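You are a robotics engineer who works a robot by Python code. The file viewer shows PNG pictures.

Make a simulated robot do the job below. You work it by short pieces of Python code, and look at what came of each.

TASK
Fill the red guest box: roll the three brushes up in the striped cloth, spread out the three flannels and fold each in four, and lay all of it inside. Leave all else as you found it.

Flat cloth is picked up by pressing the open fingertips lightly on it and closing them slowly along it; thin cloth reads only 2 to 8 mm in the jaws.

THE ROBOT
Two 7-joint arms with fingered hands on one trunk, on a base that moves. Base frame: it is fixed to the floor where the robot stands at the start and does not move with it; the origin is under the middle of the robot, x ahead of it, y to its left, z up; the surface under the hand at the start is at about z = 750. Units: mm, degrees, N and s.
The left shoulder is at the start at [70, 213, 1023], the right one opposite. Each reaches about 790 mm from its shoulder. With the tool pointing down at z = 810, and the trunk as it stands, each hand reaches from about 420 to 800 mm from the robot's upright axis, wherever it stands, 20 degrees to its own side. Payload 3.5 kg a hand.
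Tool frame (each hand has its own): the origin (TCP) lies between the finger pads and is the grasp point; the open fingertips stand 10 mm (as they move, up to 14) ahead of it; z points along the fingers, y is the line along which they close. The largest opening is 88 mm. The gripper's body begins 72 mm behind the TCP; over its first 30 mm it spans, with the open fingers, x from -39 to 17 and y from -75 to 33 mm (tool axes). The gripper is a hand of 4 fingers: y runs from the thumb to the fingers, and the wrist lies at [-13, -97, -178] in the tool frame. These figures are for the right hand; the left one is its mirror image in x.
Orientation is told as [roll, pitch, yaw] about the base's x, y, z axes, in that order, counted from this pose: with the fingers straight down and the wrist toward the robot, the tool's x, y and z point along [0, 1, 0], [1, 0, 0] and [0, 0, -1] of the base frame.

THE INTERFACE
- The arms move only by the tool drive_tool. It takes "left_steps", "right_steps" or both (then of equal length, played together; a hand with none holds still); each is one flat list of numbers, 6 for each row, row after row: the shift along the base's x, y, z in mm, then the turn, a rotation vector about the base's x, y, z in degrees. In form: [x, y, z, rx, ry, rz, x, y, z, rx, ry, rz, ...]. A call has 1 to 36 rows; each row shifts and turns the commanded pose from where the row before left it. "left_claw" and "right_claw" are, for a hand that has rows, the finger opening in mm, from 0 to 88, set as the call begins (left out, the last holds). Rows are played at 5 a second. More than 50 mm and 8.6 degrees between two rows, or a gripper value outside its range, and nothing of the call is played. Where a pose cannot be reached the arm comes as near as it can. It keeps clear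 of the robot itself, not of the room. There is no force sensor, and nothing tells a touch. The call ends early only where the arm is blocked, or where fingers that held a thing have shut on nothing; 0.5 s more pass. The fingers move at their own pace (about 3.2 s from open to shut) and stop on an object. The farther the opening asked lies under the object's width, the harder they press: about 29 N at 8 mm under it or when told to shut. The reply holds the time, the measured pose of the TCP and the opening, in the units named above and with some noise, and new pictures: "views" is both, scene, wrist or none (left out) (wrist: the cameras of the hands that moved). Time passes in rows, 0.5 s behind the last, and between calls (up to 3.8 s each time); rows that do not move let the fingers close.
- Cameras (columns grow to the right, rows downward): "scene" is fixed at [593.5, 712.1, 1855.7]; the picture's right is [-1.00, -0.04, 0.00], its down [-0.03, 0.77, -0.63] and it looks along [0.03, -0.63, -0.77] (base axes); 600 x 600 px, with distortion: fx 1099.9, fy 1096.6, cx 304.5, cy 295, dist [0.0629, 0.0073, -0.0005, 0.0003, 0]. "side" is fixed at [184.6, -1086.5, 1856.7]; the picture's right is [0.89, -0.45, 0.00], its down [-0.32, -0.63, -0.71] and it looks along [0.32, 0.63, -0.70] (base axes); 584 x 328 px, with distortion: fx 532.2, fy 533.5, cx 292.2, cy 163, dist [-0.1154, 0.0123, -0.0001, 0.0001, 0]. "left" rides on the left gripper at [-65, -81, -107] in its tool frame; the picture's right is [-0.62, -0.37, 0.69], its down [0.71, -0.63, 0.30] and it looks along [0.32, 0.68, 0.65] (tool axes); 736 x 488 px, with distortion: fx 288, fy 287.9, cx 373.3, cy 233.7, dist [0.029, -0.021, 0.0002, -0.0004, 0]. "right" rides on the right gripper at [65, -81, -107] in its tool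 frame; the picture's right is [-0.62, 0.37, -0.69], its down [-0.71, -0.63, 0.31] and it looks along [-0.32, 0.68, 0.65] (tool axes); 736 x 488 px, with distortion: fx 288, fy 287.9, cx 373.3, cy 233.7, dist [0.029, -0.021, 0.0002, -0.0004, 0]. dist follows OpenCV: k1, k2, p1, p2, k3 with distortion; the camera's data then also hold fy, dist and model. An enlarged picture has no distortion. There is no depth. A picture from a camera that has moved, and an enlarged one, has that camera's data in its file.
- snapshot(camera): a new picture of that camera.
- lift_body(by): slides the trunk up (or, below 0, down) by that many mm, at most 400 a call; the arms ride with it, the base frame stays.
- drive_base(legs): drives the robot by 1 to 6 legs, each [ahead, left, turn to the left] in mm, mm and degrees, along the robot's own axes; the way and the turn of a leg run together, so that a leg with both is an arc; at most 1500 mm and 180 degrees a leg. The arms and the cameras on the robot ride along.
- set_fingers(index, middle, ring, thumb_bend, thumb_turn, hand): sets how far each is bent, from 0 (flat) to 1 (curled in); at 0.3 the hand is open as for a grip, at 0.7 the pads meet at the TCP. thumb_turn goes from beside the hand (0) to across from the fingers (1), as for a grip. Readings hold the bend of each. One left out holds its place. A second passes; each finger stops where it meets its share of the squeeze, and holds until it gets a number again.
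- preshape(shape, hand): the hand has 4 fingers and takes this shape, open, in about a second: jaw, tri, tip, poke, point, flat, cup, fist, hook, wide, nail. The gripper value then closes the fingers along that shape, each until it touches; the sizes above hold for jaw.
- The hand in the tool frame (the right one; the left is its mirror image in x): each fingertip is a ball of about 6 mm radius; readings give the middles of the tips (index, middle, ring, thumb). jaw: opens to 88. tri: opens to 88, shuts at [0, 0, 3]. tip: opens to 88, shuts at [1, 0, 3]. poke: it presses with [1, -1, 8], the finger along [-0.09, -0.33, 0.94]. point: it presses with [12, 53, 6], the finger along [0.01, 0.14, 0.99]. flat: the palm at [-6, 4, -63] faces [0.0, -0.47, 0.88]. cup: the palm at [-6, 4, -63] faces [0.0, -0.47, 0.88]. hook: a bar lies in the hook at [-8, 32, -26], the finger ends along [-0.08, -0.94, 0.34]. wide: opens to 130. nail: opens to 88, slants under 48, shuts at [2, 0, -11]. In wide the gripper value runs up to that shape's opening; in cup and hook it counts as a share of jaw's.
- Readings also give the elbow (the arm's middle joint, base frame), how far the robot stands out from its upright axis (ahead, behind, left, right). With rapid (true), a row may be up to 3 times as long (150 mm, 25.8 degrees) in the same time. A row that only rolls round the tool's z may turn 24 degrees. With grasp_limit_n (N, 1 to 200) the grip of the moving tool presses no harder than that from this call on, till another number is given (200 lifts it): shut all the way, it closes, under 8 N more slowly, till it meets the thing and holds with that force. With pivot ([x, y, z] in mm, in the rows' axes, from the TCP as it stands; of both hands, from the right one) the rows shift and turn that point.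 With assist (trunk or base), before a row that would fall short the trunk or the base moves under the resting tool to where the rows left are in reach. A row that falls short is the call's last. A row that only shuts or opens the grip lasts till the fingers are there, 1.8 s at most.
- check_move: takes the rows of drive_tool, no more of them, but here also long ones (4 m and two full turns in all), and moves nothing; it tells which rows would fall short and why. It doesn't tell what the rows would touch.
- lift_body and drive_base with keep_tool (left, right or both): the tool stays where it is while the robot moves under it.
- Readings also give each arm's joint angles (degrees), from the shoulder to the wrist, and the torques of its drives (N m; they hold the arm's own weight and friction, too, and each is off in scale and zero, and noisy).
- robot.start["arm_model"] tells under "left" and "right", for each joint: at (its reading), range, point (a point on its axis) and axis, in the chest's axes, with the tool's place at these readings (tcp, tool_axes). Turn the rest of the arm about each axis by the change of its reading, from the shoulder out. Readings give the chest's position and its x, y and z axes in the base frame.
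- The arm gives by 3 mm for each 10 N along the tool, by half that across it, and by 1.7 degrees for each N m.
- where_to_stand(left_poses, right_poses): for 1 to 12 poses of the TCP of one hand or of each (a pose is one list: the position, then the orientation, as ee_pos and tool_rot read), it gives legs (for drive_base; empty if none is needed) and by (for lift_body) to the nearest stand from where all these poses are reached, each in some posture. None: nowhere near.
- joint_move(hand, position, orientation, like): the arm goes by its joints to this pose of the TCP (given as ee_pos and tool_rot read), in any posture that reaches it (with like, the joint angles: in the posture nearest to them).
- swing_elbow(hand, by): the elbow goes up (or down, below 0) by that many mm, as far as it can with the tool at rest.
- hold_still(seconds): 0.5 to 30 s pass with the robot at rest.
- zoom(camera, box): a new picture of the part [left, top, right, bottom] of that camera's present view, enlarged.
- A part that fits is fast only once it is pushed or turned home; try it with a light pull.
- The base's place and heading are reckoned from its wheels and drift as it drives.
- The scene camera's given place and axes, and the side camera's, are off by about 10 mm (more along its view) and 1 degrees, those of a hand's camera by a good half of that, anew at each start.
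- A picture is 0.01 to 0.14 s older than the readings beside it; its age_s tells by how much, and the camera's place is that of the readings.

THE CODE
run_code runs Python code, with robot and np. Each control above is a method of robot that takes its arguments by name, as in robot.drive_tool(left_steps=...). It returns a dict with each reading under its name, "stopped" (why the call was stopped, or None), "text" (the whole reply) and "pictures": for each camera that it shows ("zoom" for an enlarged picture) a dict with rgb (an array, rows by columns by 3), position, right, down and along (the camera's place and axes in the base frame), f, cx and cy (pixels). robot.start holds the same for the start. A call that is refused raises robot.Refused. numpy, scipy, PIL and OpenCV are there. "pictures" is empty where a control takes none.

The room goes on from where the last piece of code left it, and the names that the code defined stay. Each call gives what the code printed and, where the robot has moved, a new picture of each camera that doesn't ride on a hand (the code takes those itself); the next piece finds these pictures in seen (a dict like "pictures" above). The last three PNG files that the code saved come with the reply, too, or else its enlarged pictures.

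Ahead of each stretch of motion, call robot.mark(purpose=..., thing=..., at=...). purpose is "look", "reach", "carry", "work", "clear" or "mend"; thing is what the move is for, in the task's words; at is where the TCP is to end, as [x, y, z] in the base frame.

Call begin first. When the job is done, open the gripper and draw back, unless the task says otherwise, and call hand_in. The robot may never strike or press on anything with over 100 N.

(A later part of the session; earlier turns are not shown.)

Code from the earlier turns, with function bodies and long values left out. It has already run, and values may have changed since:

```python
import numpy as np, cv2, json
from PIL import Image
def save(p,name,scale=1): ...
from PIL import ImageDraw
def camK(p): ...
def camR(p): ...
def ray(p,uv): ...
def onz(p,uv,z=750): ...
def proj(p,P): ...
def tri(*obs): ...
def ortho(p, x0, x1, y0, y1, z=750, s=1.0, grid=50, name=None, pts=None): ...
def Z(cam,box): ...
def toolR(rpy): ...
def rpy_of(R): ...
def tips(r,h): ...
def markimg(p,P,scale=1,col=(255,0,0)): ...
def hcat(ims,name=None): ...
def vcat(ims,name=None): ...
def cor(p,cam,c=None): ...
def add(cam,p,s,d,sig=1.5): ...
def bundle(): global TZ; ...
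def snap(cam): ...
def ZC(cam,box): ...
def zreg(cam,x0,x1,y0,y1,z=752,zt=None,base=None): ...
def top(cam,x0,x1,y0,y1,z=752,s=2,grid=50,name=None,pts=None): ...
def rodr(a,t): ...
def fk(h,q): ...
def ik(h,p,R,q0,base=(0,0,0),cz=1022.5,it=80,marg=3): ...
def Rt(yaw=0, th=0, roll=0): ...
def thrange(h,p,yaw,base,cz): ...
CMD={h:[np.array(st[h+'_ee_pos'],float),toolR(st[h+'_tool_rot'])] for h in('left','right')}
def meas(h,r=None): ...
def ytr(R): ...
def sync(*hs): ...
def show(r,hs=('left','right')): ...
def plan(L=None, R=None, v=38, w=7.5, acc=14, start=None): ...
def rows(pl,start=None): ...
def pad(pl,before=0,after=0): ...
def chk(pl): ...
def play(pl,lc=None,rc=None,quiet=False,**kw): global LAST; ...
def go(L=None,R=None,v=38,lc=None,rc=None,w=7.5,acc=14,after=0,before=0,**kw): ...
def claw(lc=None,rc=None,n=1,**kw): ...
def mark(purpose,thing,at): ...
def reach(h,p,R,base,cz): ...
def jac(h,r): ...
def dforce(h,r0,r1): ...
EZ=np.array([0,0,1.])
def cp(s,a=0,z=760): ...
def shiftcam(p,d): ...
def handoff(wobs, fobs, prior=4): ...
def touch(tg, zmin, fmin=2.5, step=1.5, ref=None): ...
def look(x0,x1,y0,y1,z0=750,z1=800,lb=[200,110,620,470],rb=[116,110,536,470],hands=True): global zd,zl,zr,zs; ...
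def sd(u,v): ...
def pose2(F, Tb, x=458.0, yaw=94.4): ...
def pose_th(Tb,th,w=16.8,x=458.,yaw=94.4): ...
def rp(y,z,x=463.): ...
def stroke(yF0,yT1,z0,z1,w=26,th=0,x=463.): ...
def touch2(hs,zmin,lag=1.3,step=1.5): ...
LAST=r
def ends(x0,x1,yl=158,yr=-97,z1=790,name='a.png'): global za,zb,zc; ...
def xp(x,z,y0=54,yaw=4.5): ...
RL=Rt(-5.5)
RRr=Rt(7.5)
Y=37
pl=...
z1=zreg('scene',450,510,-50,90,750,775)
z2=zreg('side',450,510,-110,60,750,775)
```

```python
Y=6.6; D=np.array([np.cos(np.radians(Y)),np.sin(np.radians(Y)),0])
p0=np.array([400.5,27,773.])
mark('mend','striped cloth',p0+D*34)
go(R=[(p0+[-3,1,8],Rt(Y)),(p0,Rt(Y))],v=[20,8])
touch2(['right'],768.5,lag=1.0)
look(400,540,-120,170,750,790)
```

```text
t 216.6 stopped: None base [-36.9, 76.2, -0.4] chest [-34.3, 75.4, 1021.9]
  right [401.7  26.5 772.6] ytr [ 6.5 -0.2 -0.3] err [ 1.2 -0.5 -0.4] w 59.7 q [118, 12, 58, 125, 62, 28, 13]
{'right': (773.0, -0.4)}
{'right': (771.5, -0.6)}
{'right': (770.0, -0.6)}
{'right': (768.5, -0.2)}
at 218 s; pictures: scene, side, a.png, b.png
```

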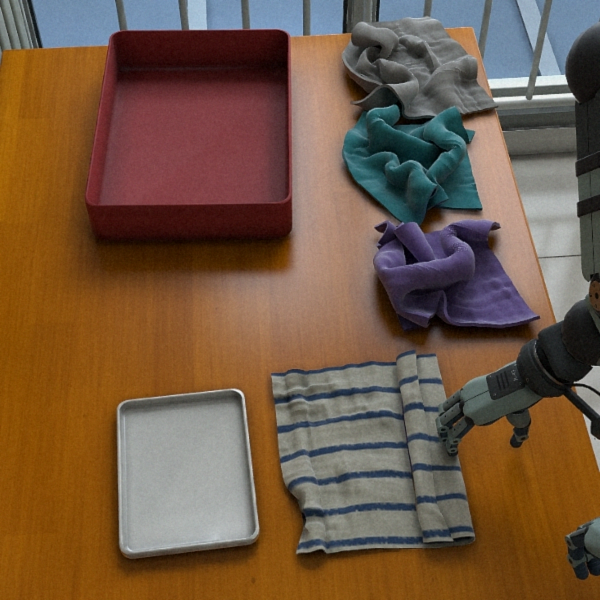

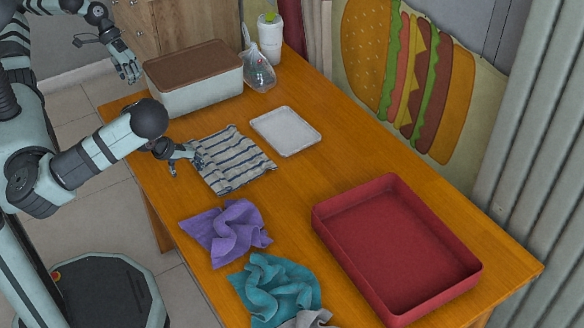

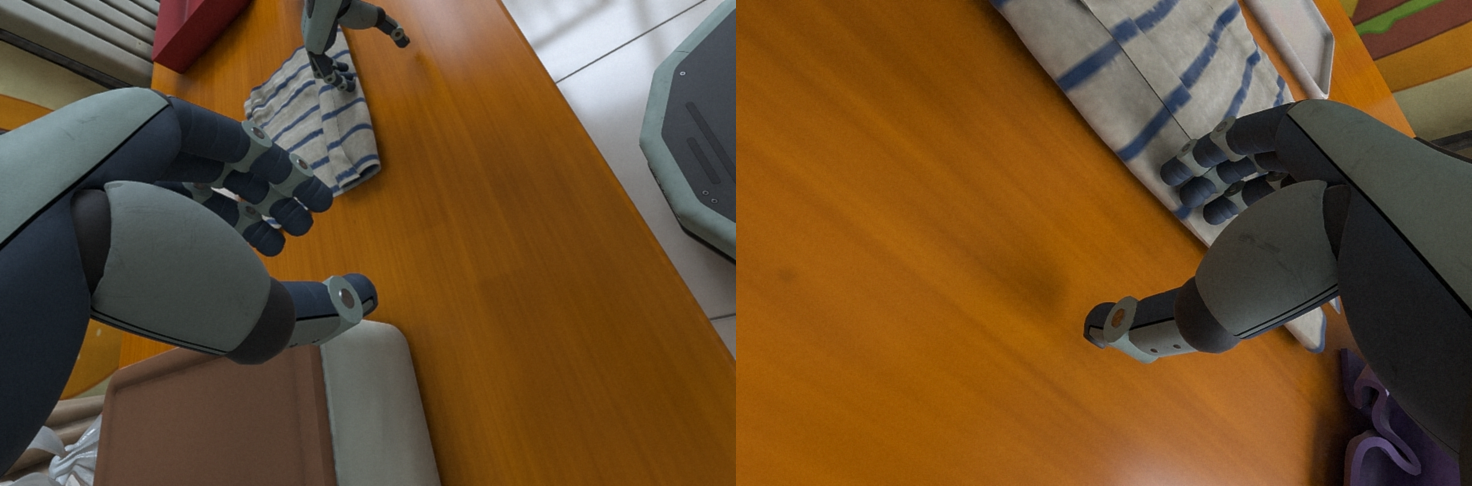

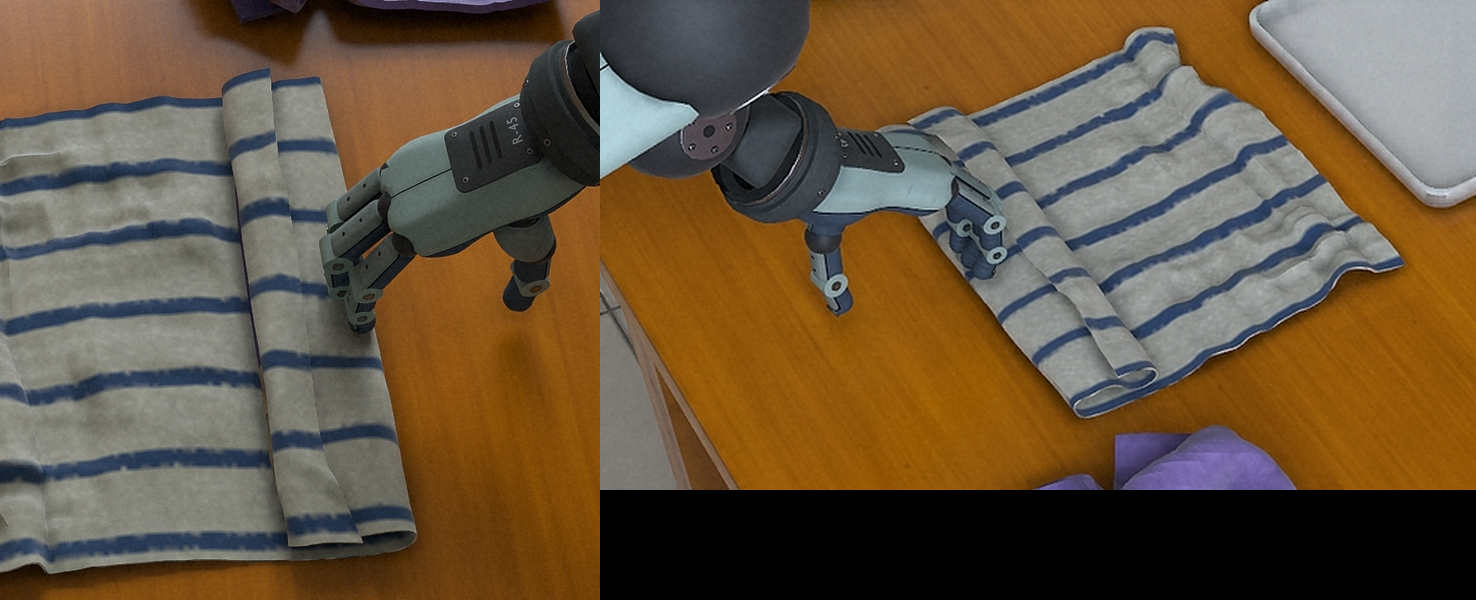

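```python
p=CMD['right'][0].copy()
r=go(R=[(p+D*10+[0,0,-.5],Rt(Y)),(p+D*30+[0,0,1],Rt(Y))],v=5)
print(r['right_fingertips'])
look(400,560,-120,170,750,790)
ends(420,540,152,-100,780,name='c.png')
```

```text
t 220.0 stopped: None base [-36.9, 76.2, -0.4] chest [-34.3, 75.3, 1023.0]
  right [431.4  29.2 769.2] ytr [ 6.5 -0.2 -0.3] err [ 1.1 -1.2 -0.3] w 59.7 q [116, 13, 57, 118, 58, 26, 4]
[[4.8, 35.6, 2.7], [-9.5, 36.8, 2.6], [-23.0, 35.8, 0.1], [0.7, -36.6, 2.5]]
at 220 s; pictures: scene, side, a.png, b.png, c.png
```

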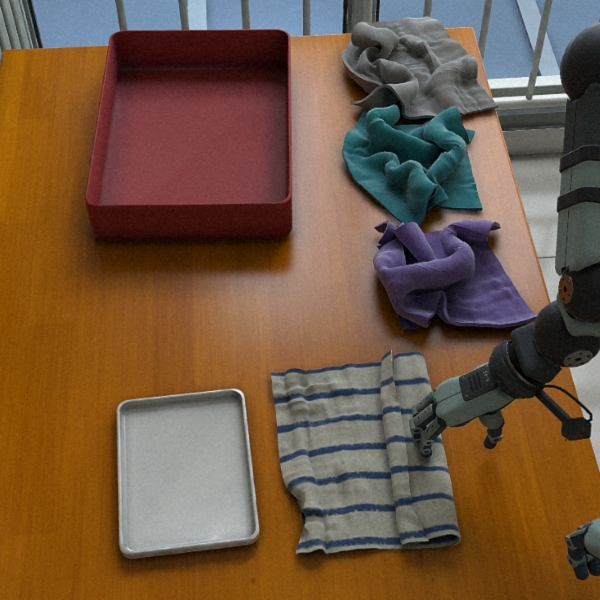

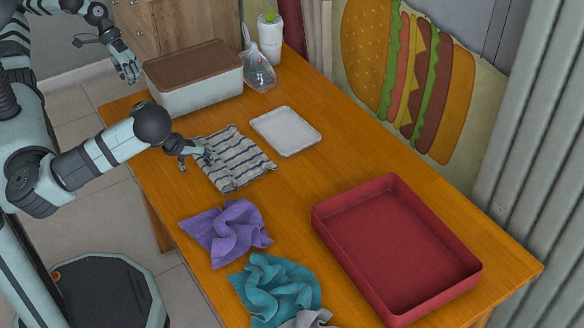

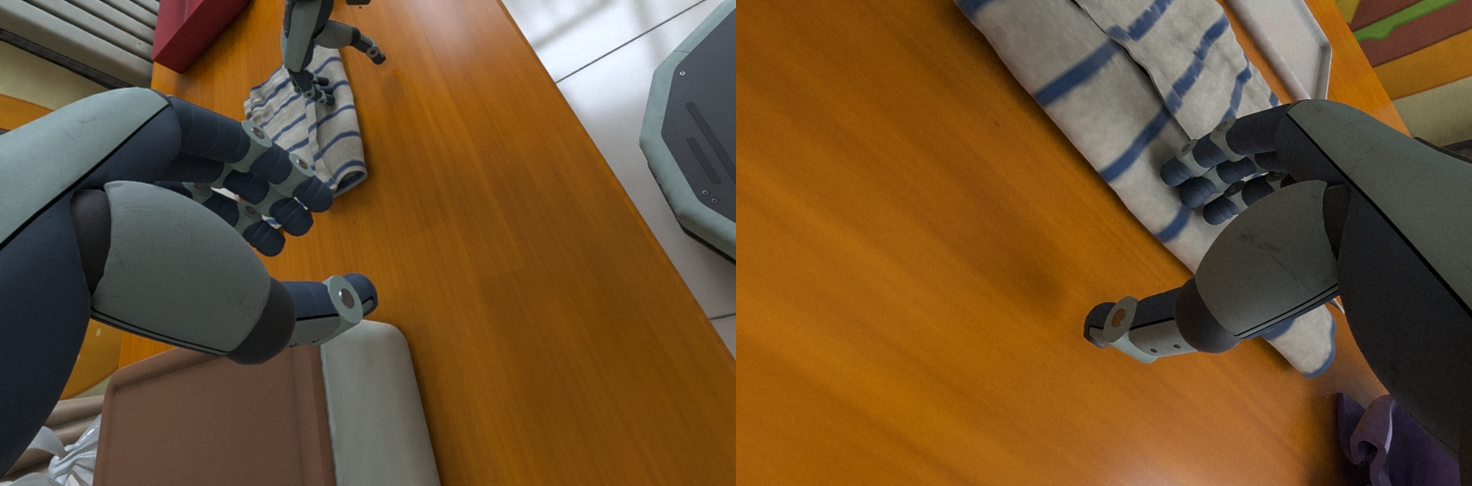

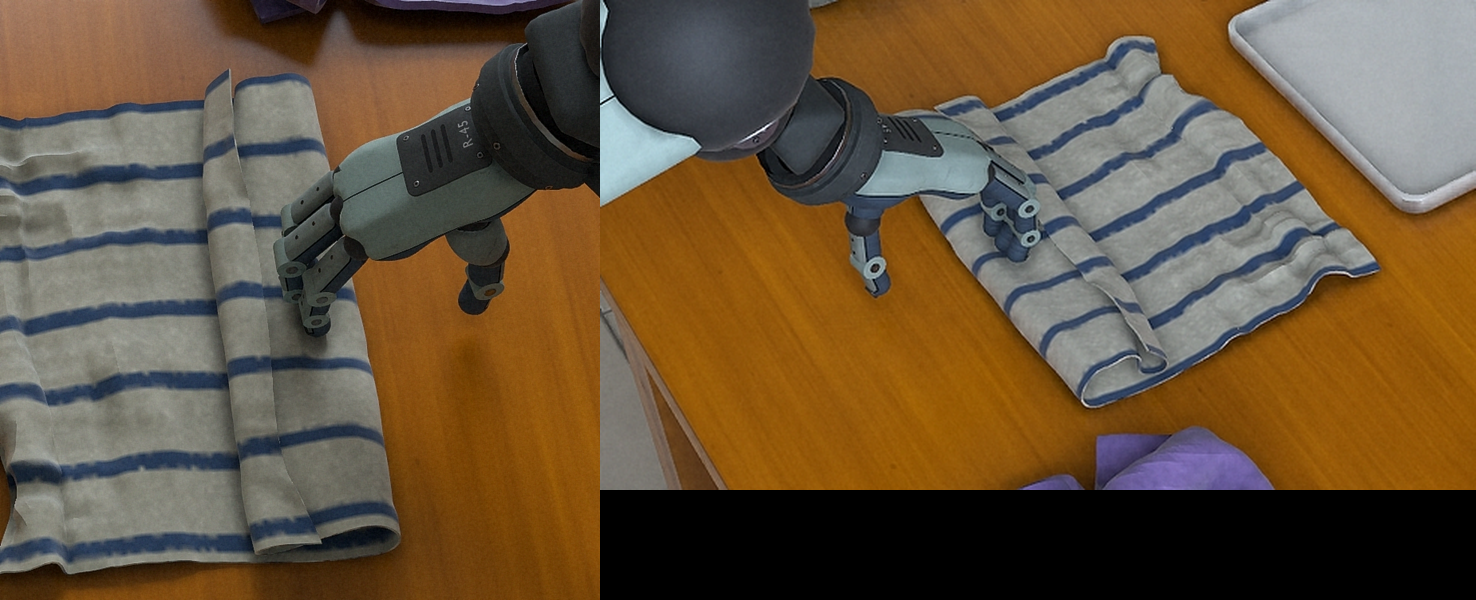

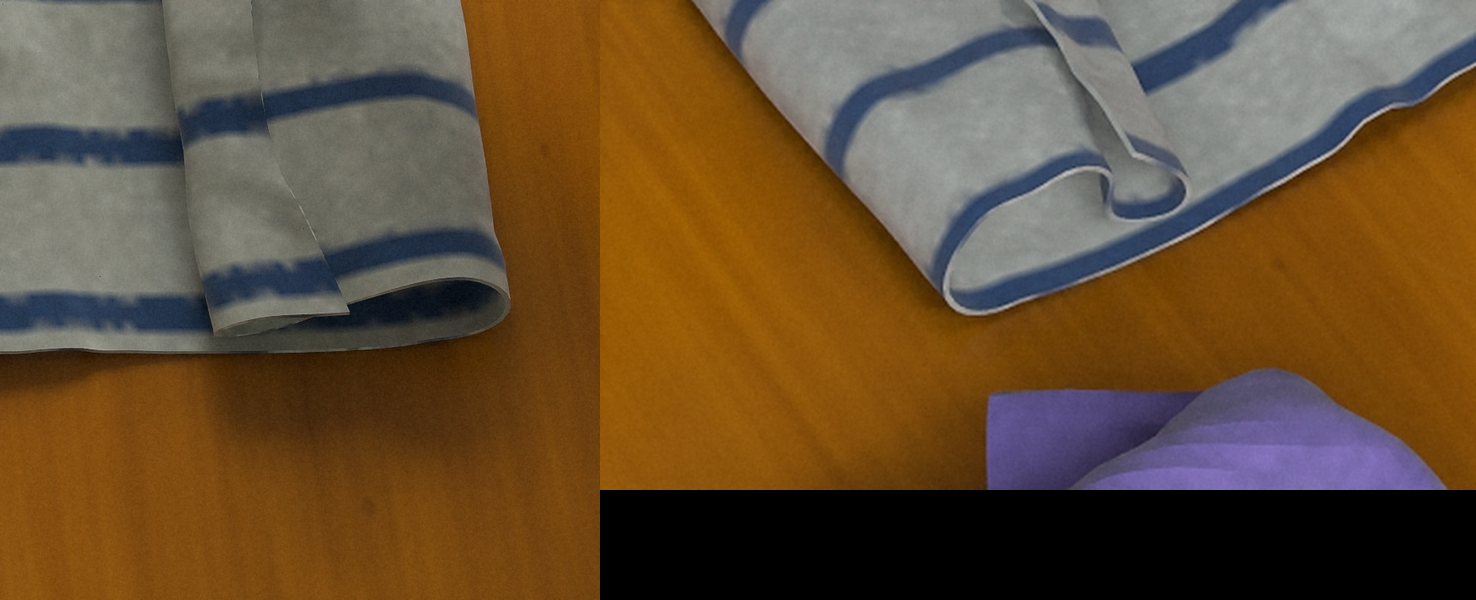

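```python
top('scene',400,560,-130,170,z=760,s=4,grid=20,name='c.png')
zr=ZC('right',[200,0,560,300]); save(zr,'a.png')
```

```text
at 220 s; pictures: c.png, a.png
```

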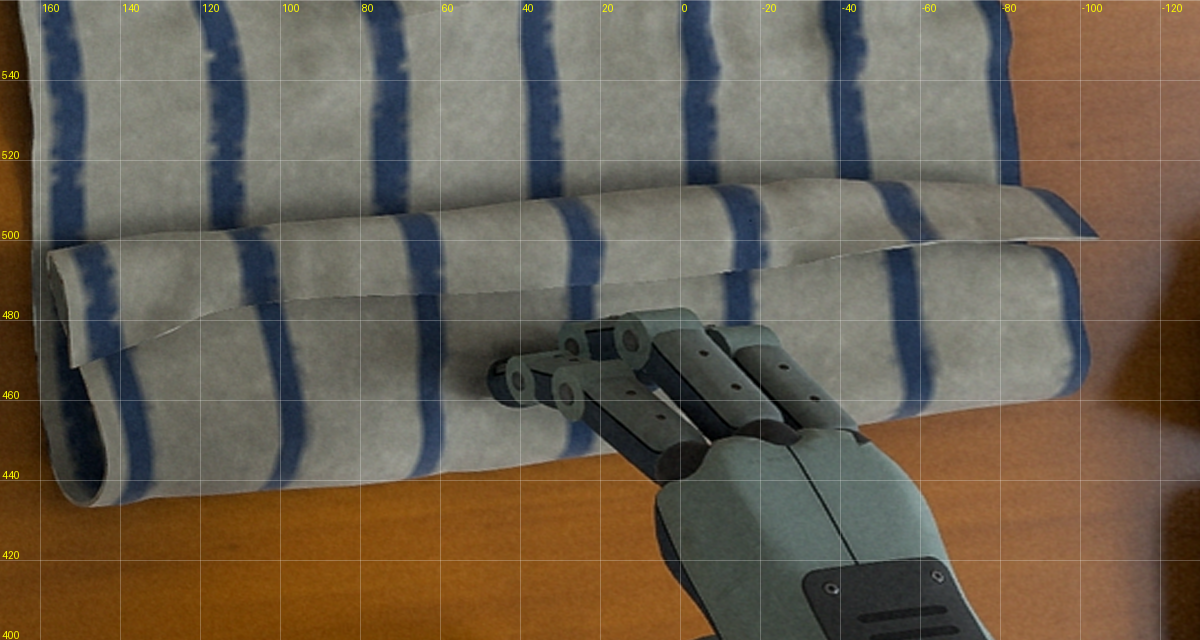

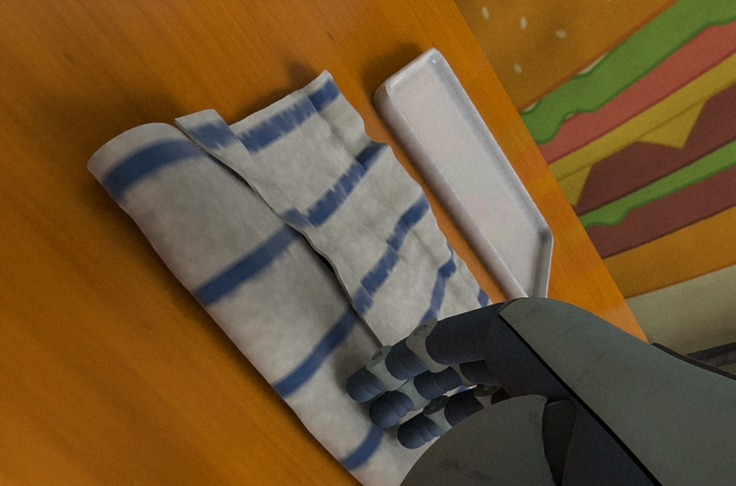

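```python
T=tips(LAST,'right'); print(T.round(1))
z1=zreg('scene',440,500,5,60,750,790); z2=zreg('side',440,500,-10,50,750,790); z3=zreg('left',435,505,0,60,750,790)
ims=[]
for z in (z1,z2,z3):
    im=Image.fromarray(z['rgb']).copy(); d=ImageDraw.Draw(im)
    for t in T[:3]:
        u,v=proj(z,[t])[0]; d.ellipse([u-3,v-3,u+3,v+3],outline='red')
        u2,v2=proj(z,[[t[0],t[1],749]])[0]; d.line([u,v,u2,v2],fill='yellow')
    ims.append(im)
hcat(ims,'a.png')
```

```text
[[466.2  38.  766.6]
 [469.   23.9 766.8]
 [469.6  10.4 769.3]
 [395.   25.7 766.6]]
at 220 s; pictures: a.png
```

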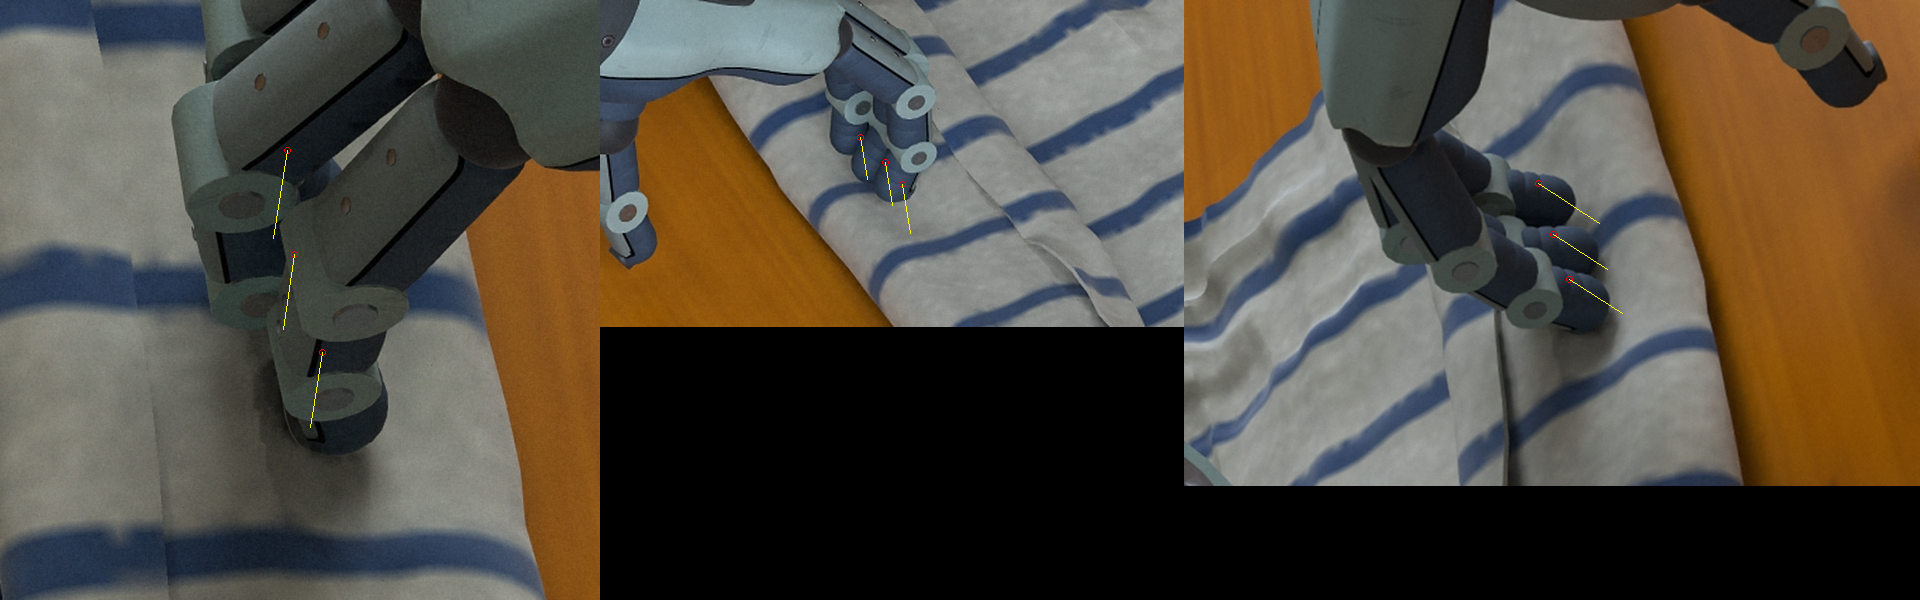

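```python
p=CMD['right'][0].copy(); p[2]=0
Z=lambda z: np.array([0,0,z])
mark('mend','striped cloth',p-D*55+Z(768))
r=go(R=[(p+D*2+Z(777),Rt(Y)),(p+D*15+Z(777),Rt(Y)),(p+D*15+Z(769.5),Rt(Y)),(p+D*5+Z(768.5),Rt(Y)),(p-D*25+Z(768.5),Rt(Y))],v=[9,9,6,5,6])
look(390,560,-120,170,750,790)
ends(410,530,152,-100,780,name='c.png')
```

```text
t 223.2 stopped: None base [-36.9, 76.2, -0.4] chest [-34.7, 75.3, 1023.1]
  right [406.6  27.  770.1] ytr [ 6.5 -0.4 -0.1] err [ 1.1 -0.6  1.6] w 60.6 q [117, 12, 57, 124, 61, 28, 11]
Traceback (most recent call last):
  File "code84", line 5, in <module>
    look(390,560,-120,170,750,790)
    ~~~~^^^^^^^^^^^^^^^^^^^^^^^^^^
  File "code37", line 10, in look
    zl=ZC('left',lb); zr=ZC('right',rb); hcat([zl,zr],'a.png')
  File "code7", line 8, in ZC
    def ZC(cam,box): return cor(Z(cam,box),cam)
                                ~^^^^^^^^^
TypeError: <lambda>() takes 1 positional argument but 2 were given
at 223 s; pictures: scene, side
```

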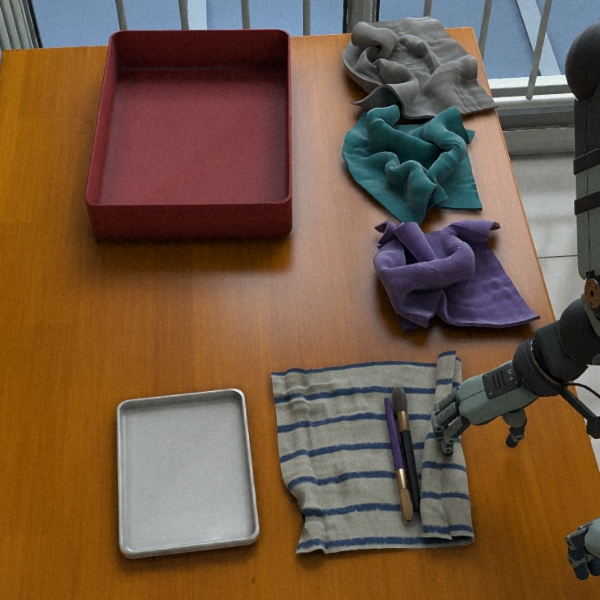

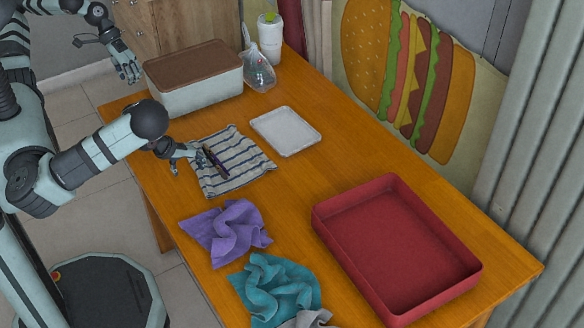

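```python
def Z(cam,box):
    return robot.zoom(camera=cam,box=[float(b) for b in box])['pictures']['zoom']
look(400,540,-120,170,750,790)
top('scene',400,560,-130,170,z=757,s=4,grid=20,name='c.png')
```

```text
at 224 s; pictures: a.png, b.png, c.png
```

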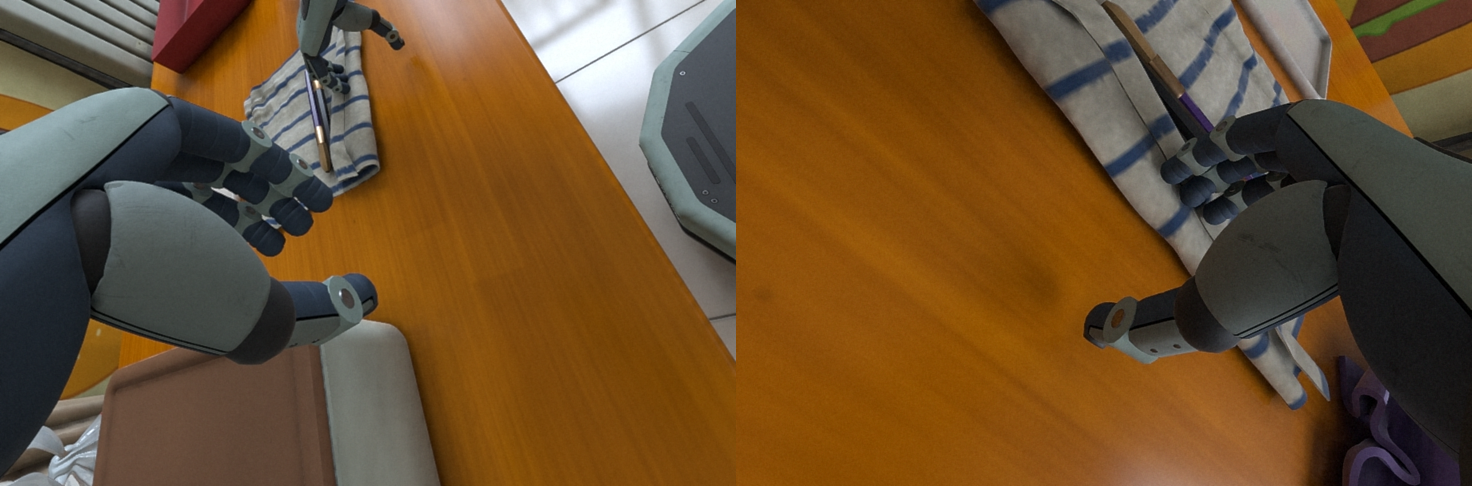

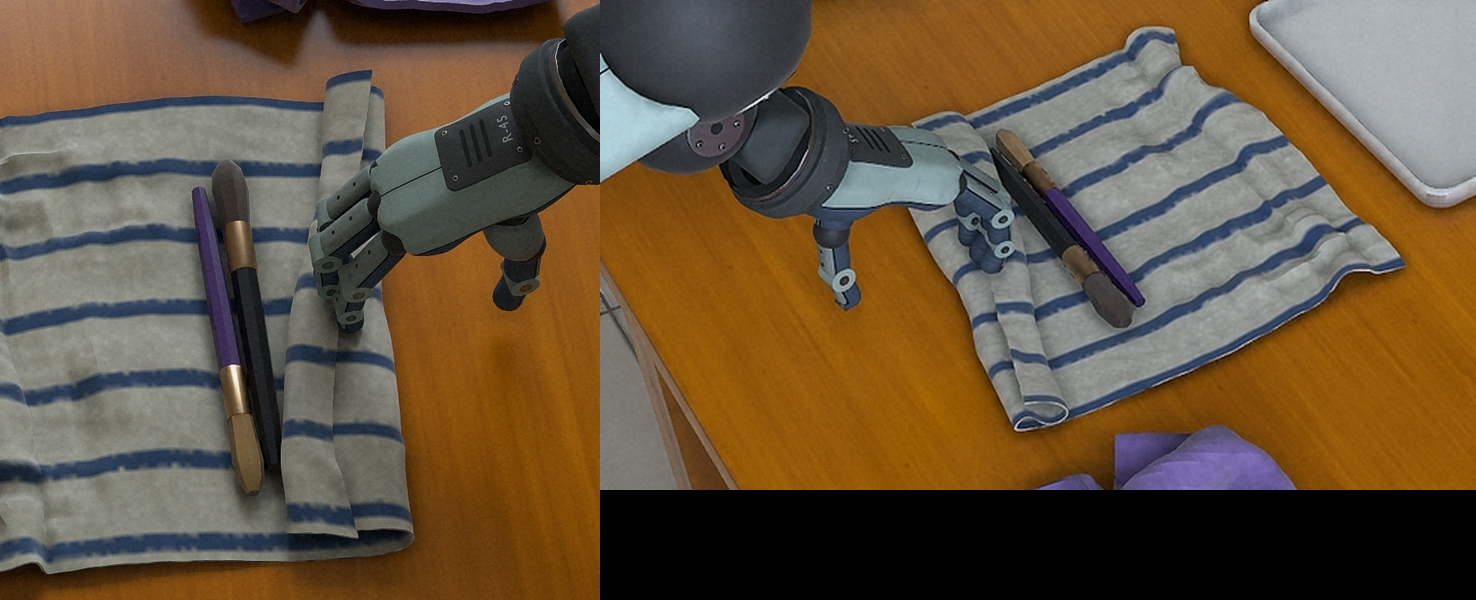

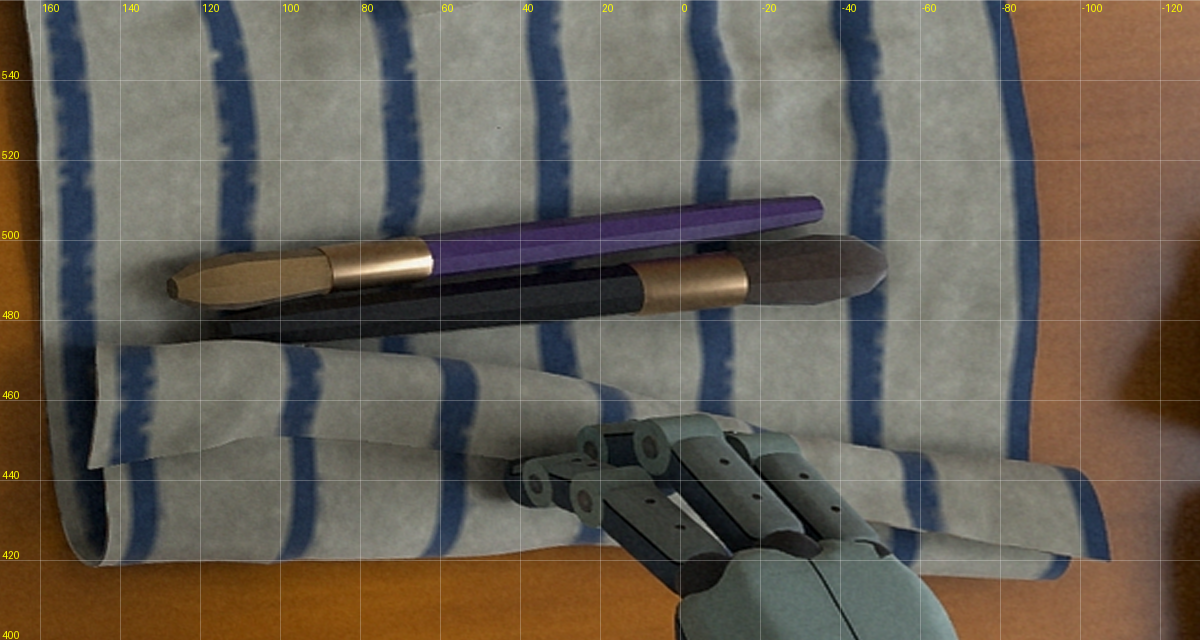

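```python
p=CMD['right'][0].copy()
q=np.array([408.,92,0])
mark('mend','striped cloth',q-D*34+EZ*768)
r=go(R=[(p+[0,2,10],Rt(Y)),(q+[0,-6,781],Rt(Y)),(q+EZ*770,Rt(Y)),(q-D*8+EZ*768.5,Rt(Y)),(q-D*34+EZ*767.5,Rt(Y))],v=[10,22,8,5,6])
look(380,540,-120,170,750,790)
top('scene',380,540,-130,170,z=757,s=4,grid=20,name='c.png')
```

```text
t 226.8 stopped: None base [-36.9, 76.2, -0.4] chest [-34.5, 75.7, 1022.3]
  right [374.9  87.4 766.9] ytr [ 6.5 -0.2 -0.3] err [ 0.7 -0.7 -0.6] w 60.3 q [116, -2, 62, 121, 68, 25, 25]
at 227 s; pictures: scene, side, a.png, b.png, c.png
```

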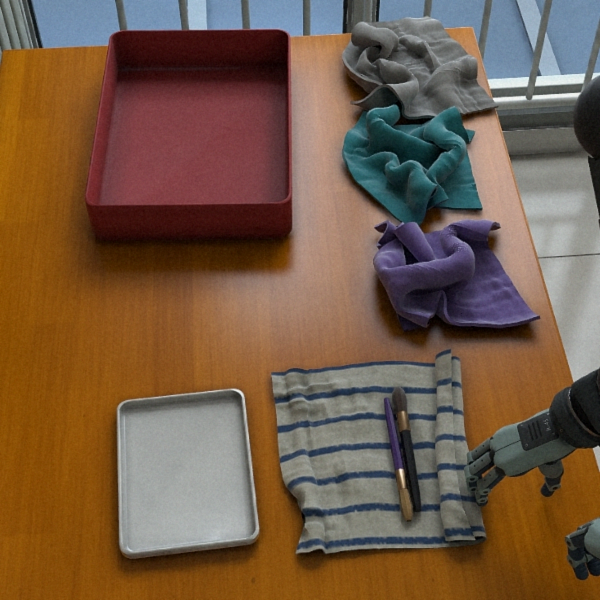

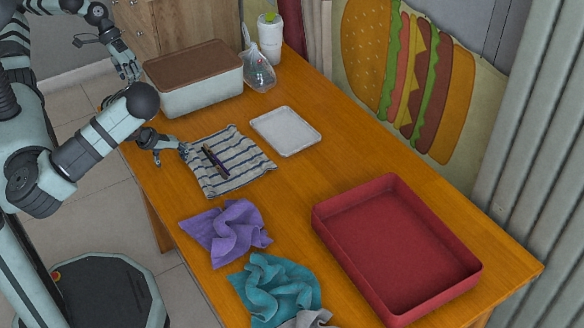

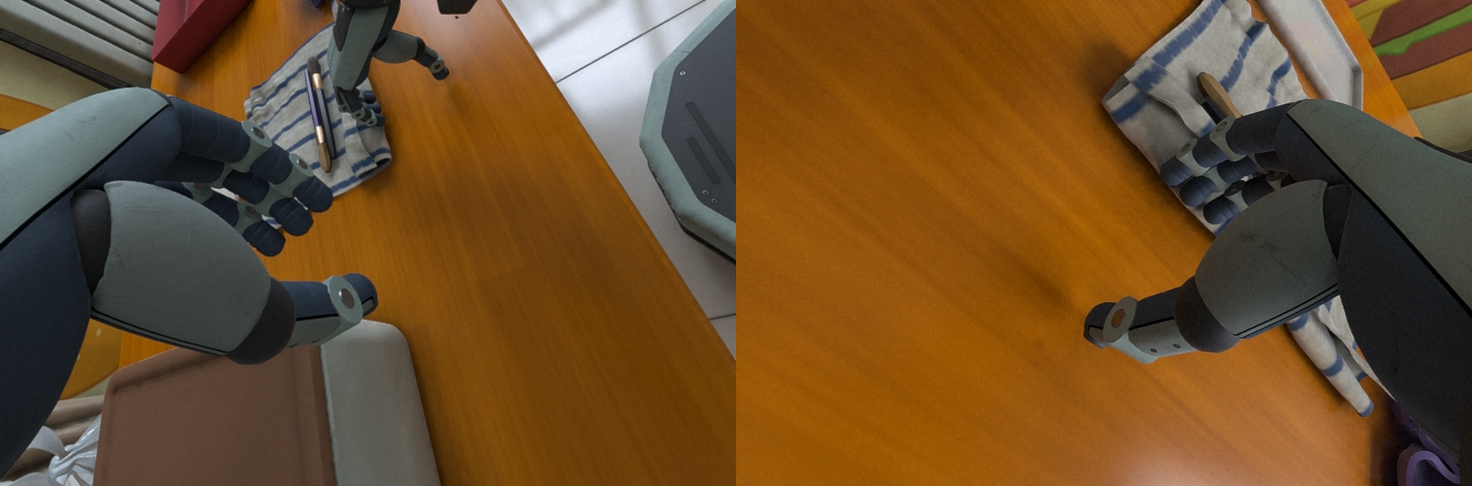

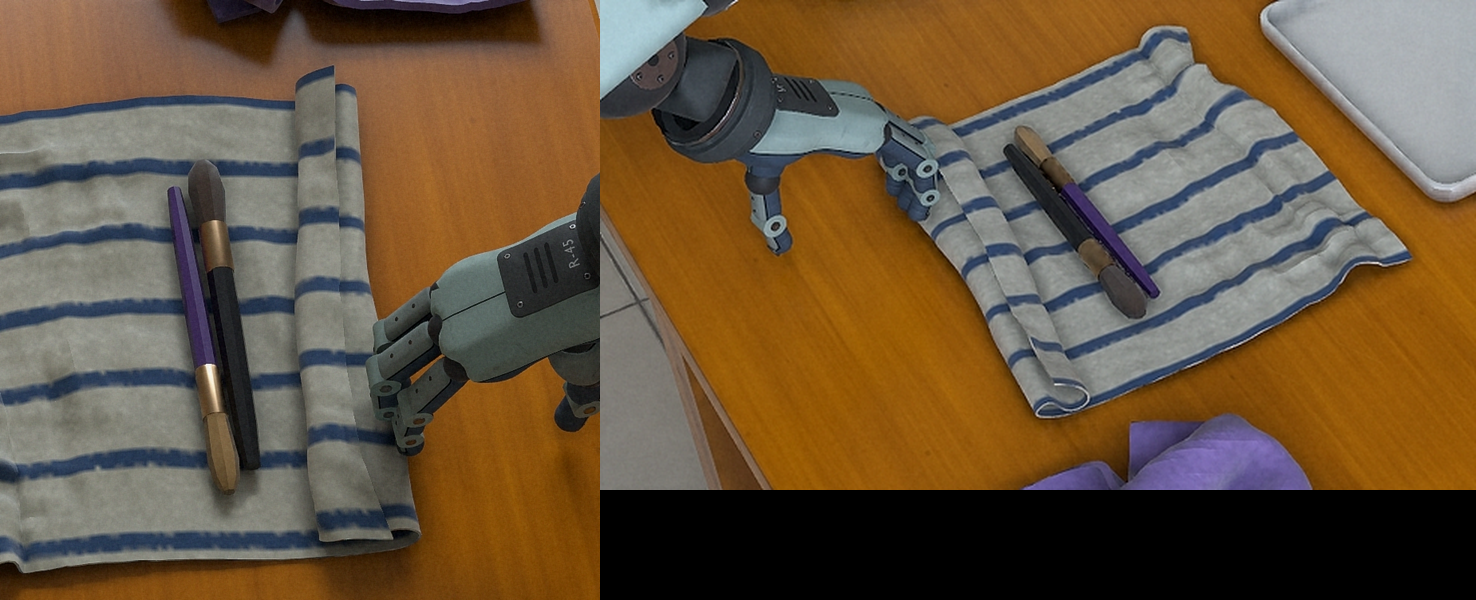

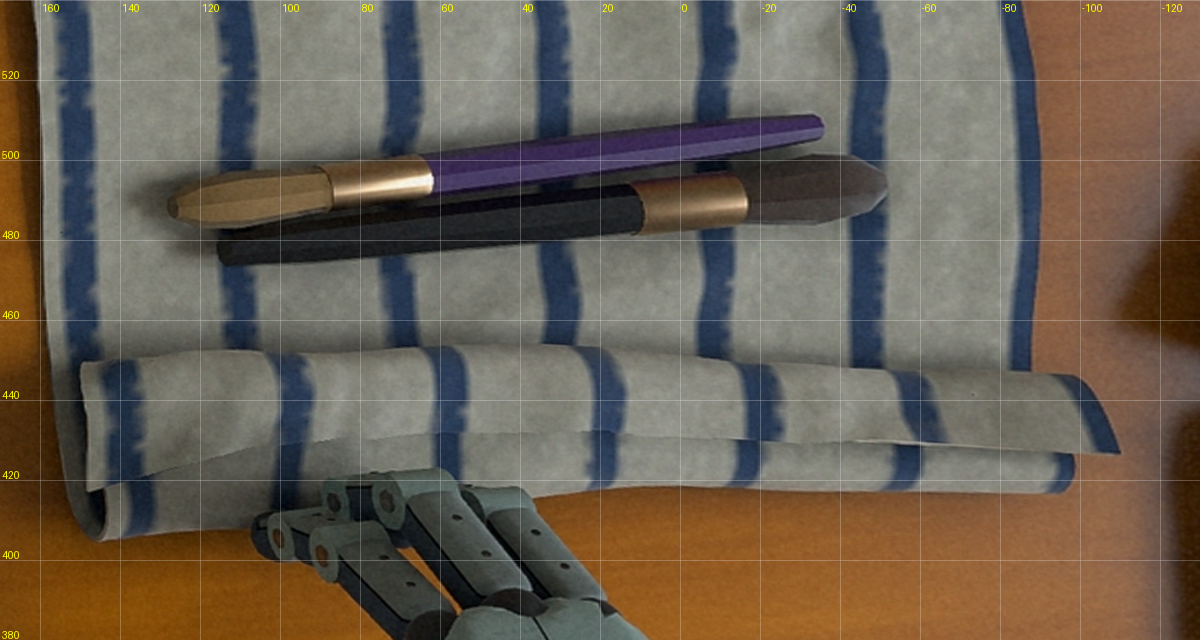

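```python
def byF(F,R,w,h='right'):
    s=-1 if h=='right' else 1
    return (np.array(F,float)-R@np.array([9*s,w/2+6.3,2.7]),R)
def byT(T,R,w):
    return (np.array(T,float)-R@np.array([0,-(w/2+6.7),2.6]),R)
p=CMD['right'][0].copy(); R18=Rt(Y,18)
F0=np.array([518,39,761.])
mark('mend','brushes',byF(F0-D*56,R18,60)[0])
pl=plan(R=[(p+[3,-2,18],Rt(Y,2)),byF(F0+[-30,10,36],Rt(Y,14),60),byF(F0+[0,0,16],R18,60),byF(F0,R18,60)],v=[16,30,22,7])
print(chk(pl)); play(pl)
touch2(['right'],CMD['right'][0][2]-9,lag=1.0)
print(tips(LAST,'right').round(1))
look(380,540,-120,170,750,790)
```

```text
10 rows: every row is in reach
right fingertips at the last pose, as now bent (base frame): [[517.0, 52.0, 760.0], [518.0, 38.0, 760.0], [521.0, 24.0, 763.0], [448.0, 39.0, 783.0]]
{'stopped': None, 'text': 'every row is in reach\nright fingertips at the last pose, as now bent (base frame): [[517.0, 52.0, 760.0], [518.0, 38.0, 760.0], [521.0, 24.0, 763.0], [448.0, 39.0, 783.0]]', 'every row is in reach': '', 'right fingertips at the last pose, as now bent (base frame)': [[517.0, 52.0, 760.0], [518.0, 38.0, 760.0], [521.0, 24.0, 763.0], [448.0, 39.0, 783.0]], 'pictures': {}}
t 229.1 stopped: None base [-36.9, 76.2, -0.4] chest [-33.9, 75.4, 1023.2]
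  right [484.3  43.1 773.9] ytr [ 6.5 18.1  0.1] err [ 0.8 -1.  -0.9] w 60.3 q [112, 8, 59, 87, 57, -5, -17]
{'right': (774.8, -0.9)}
{'right': (773.3, -0.9)}
{'right': (771.8, -0.9)}
{'right': (770.3, 0.3)}
{'right': (768.8, 1.6)}
[[515.9  52.3 756.7]
 [517.9  37.8 756.9]
 [521.3  24.6 759.3]
 [449.4  40.3 779.1]]
at 231 s; pictures: scene, side, a.png, b.png
```

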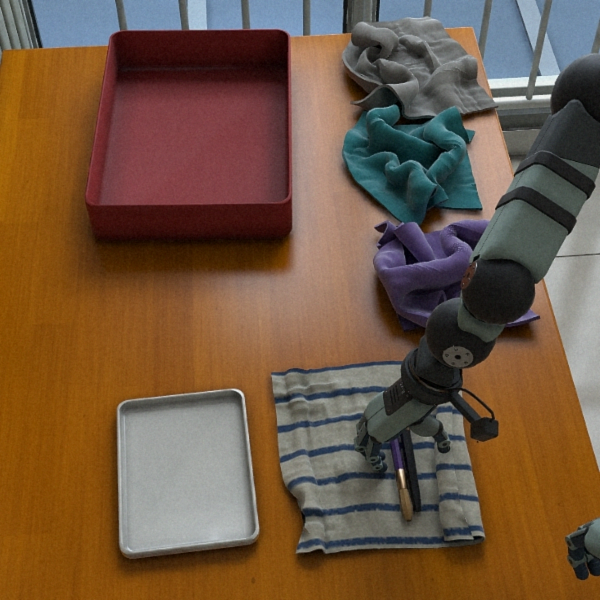

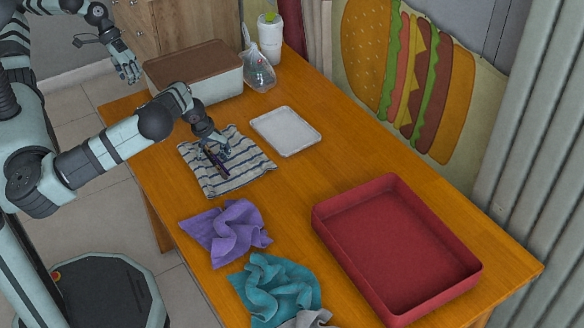

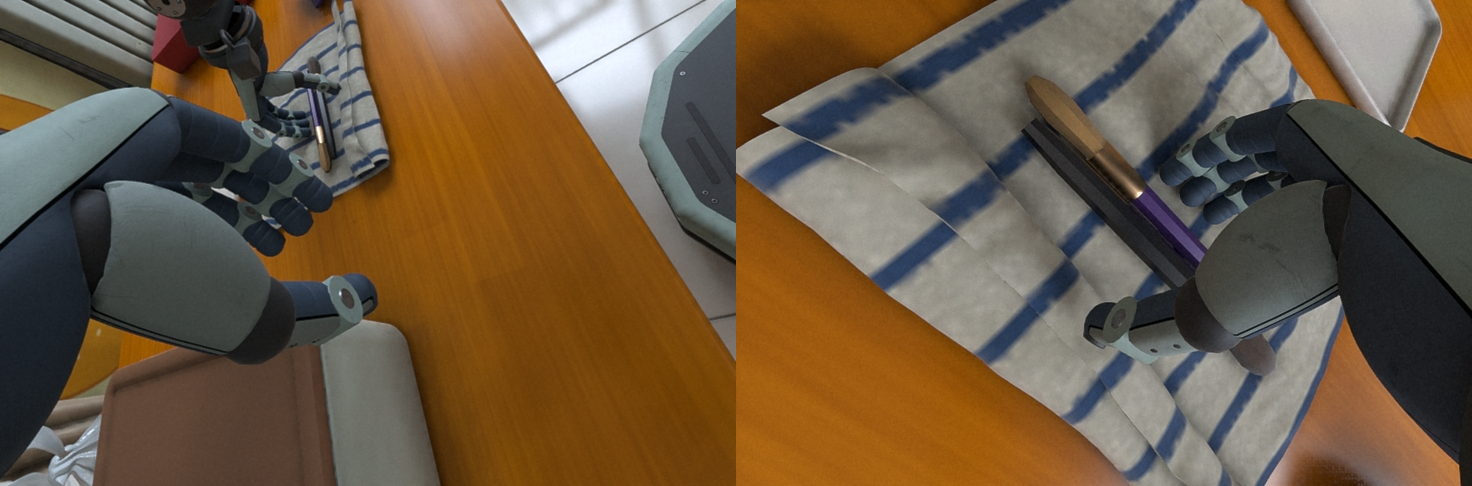

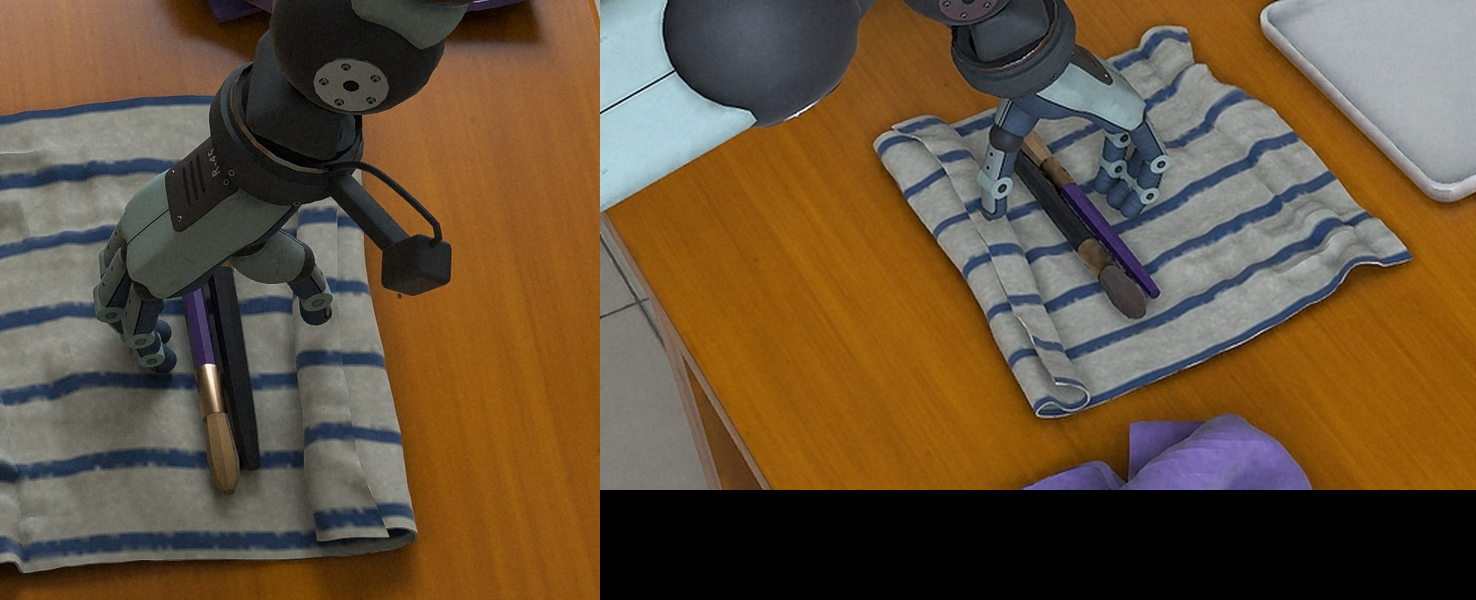

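```python
p=CMD['right'][0].copy(); p[2]=774.3
go(R=[(p-D*1,R18),(p-D*32,R18)],v=[5,7])
look(380,560,-120,170,750,790)
```

```text
t 232.7 stopped: None base [-36.9, 76.2, -0.4] chest [-34.1, 75.2, 1023.2]
  right [452.5  39.9 773.5] ytr [ 6.5 18.   0.1] err [ 0.8 -0.5 -0.8] w 60.6 q [114, 10, 60, 96, 58, -2, -11]
at 233 s; pictures: scene, side, a.png, b.png
```

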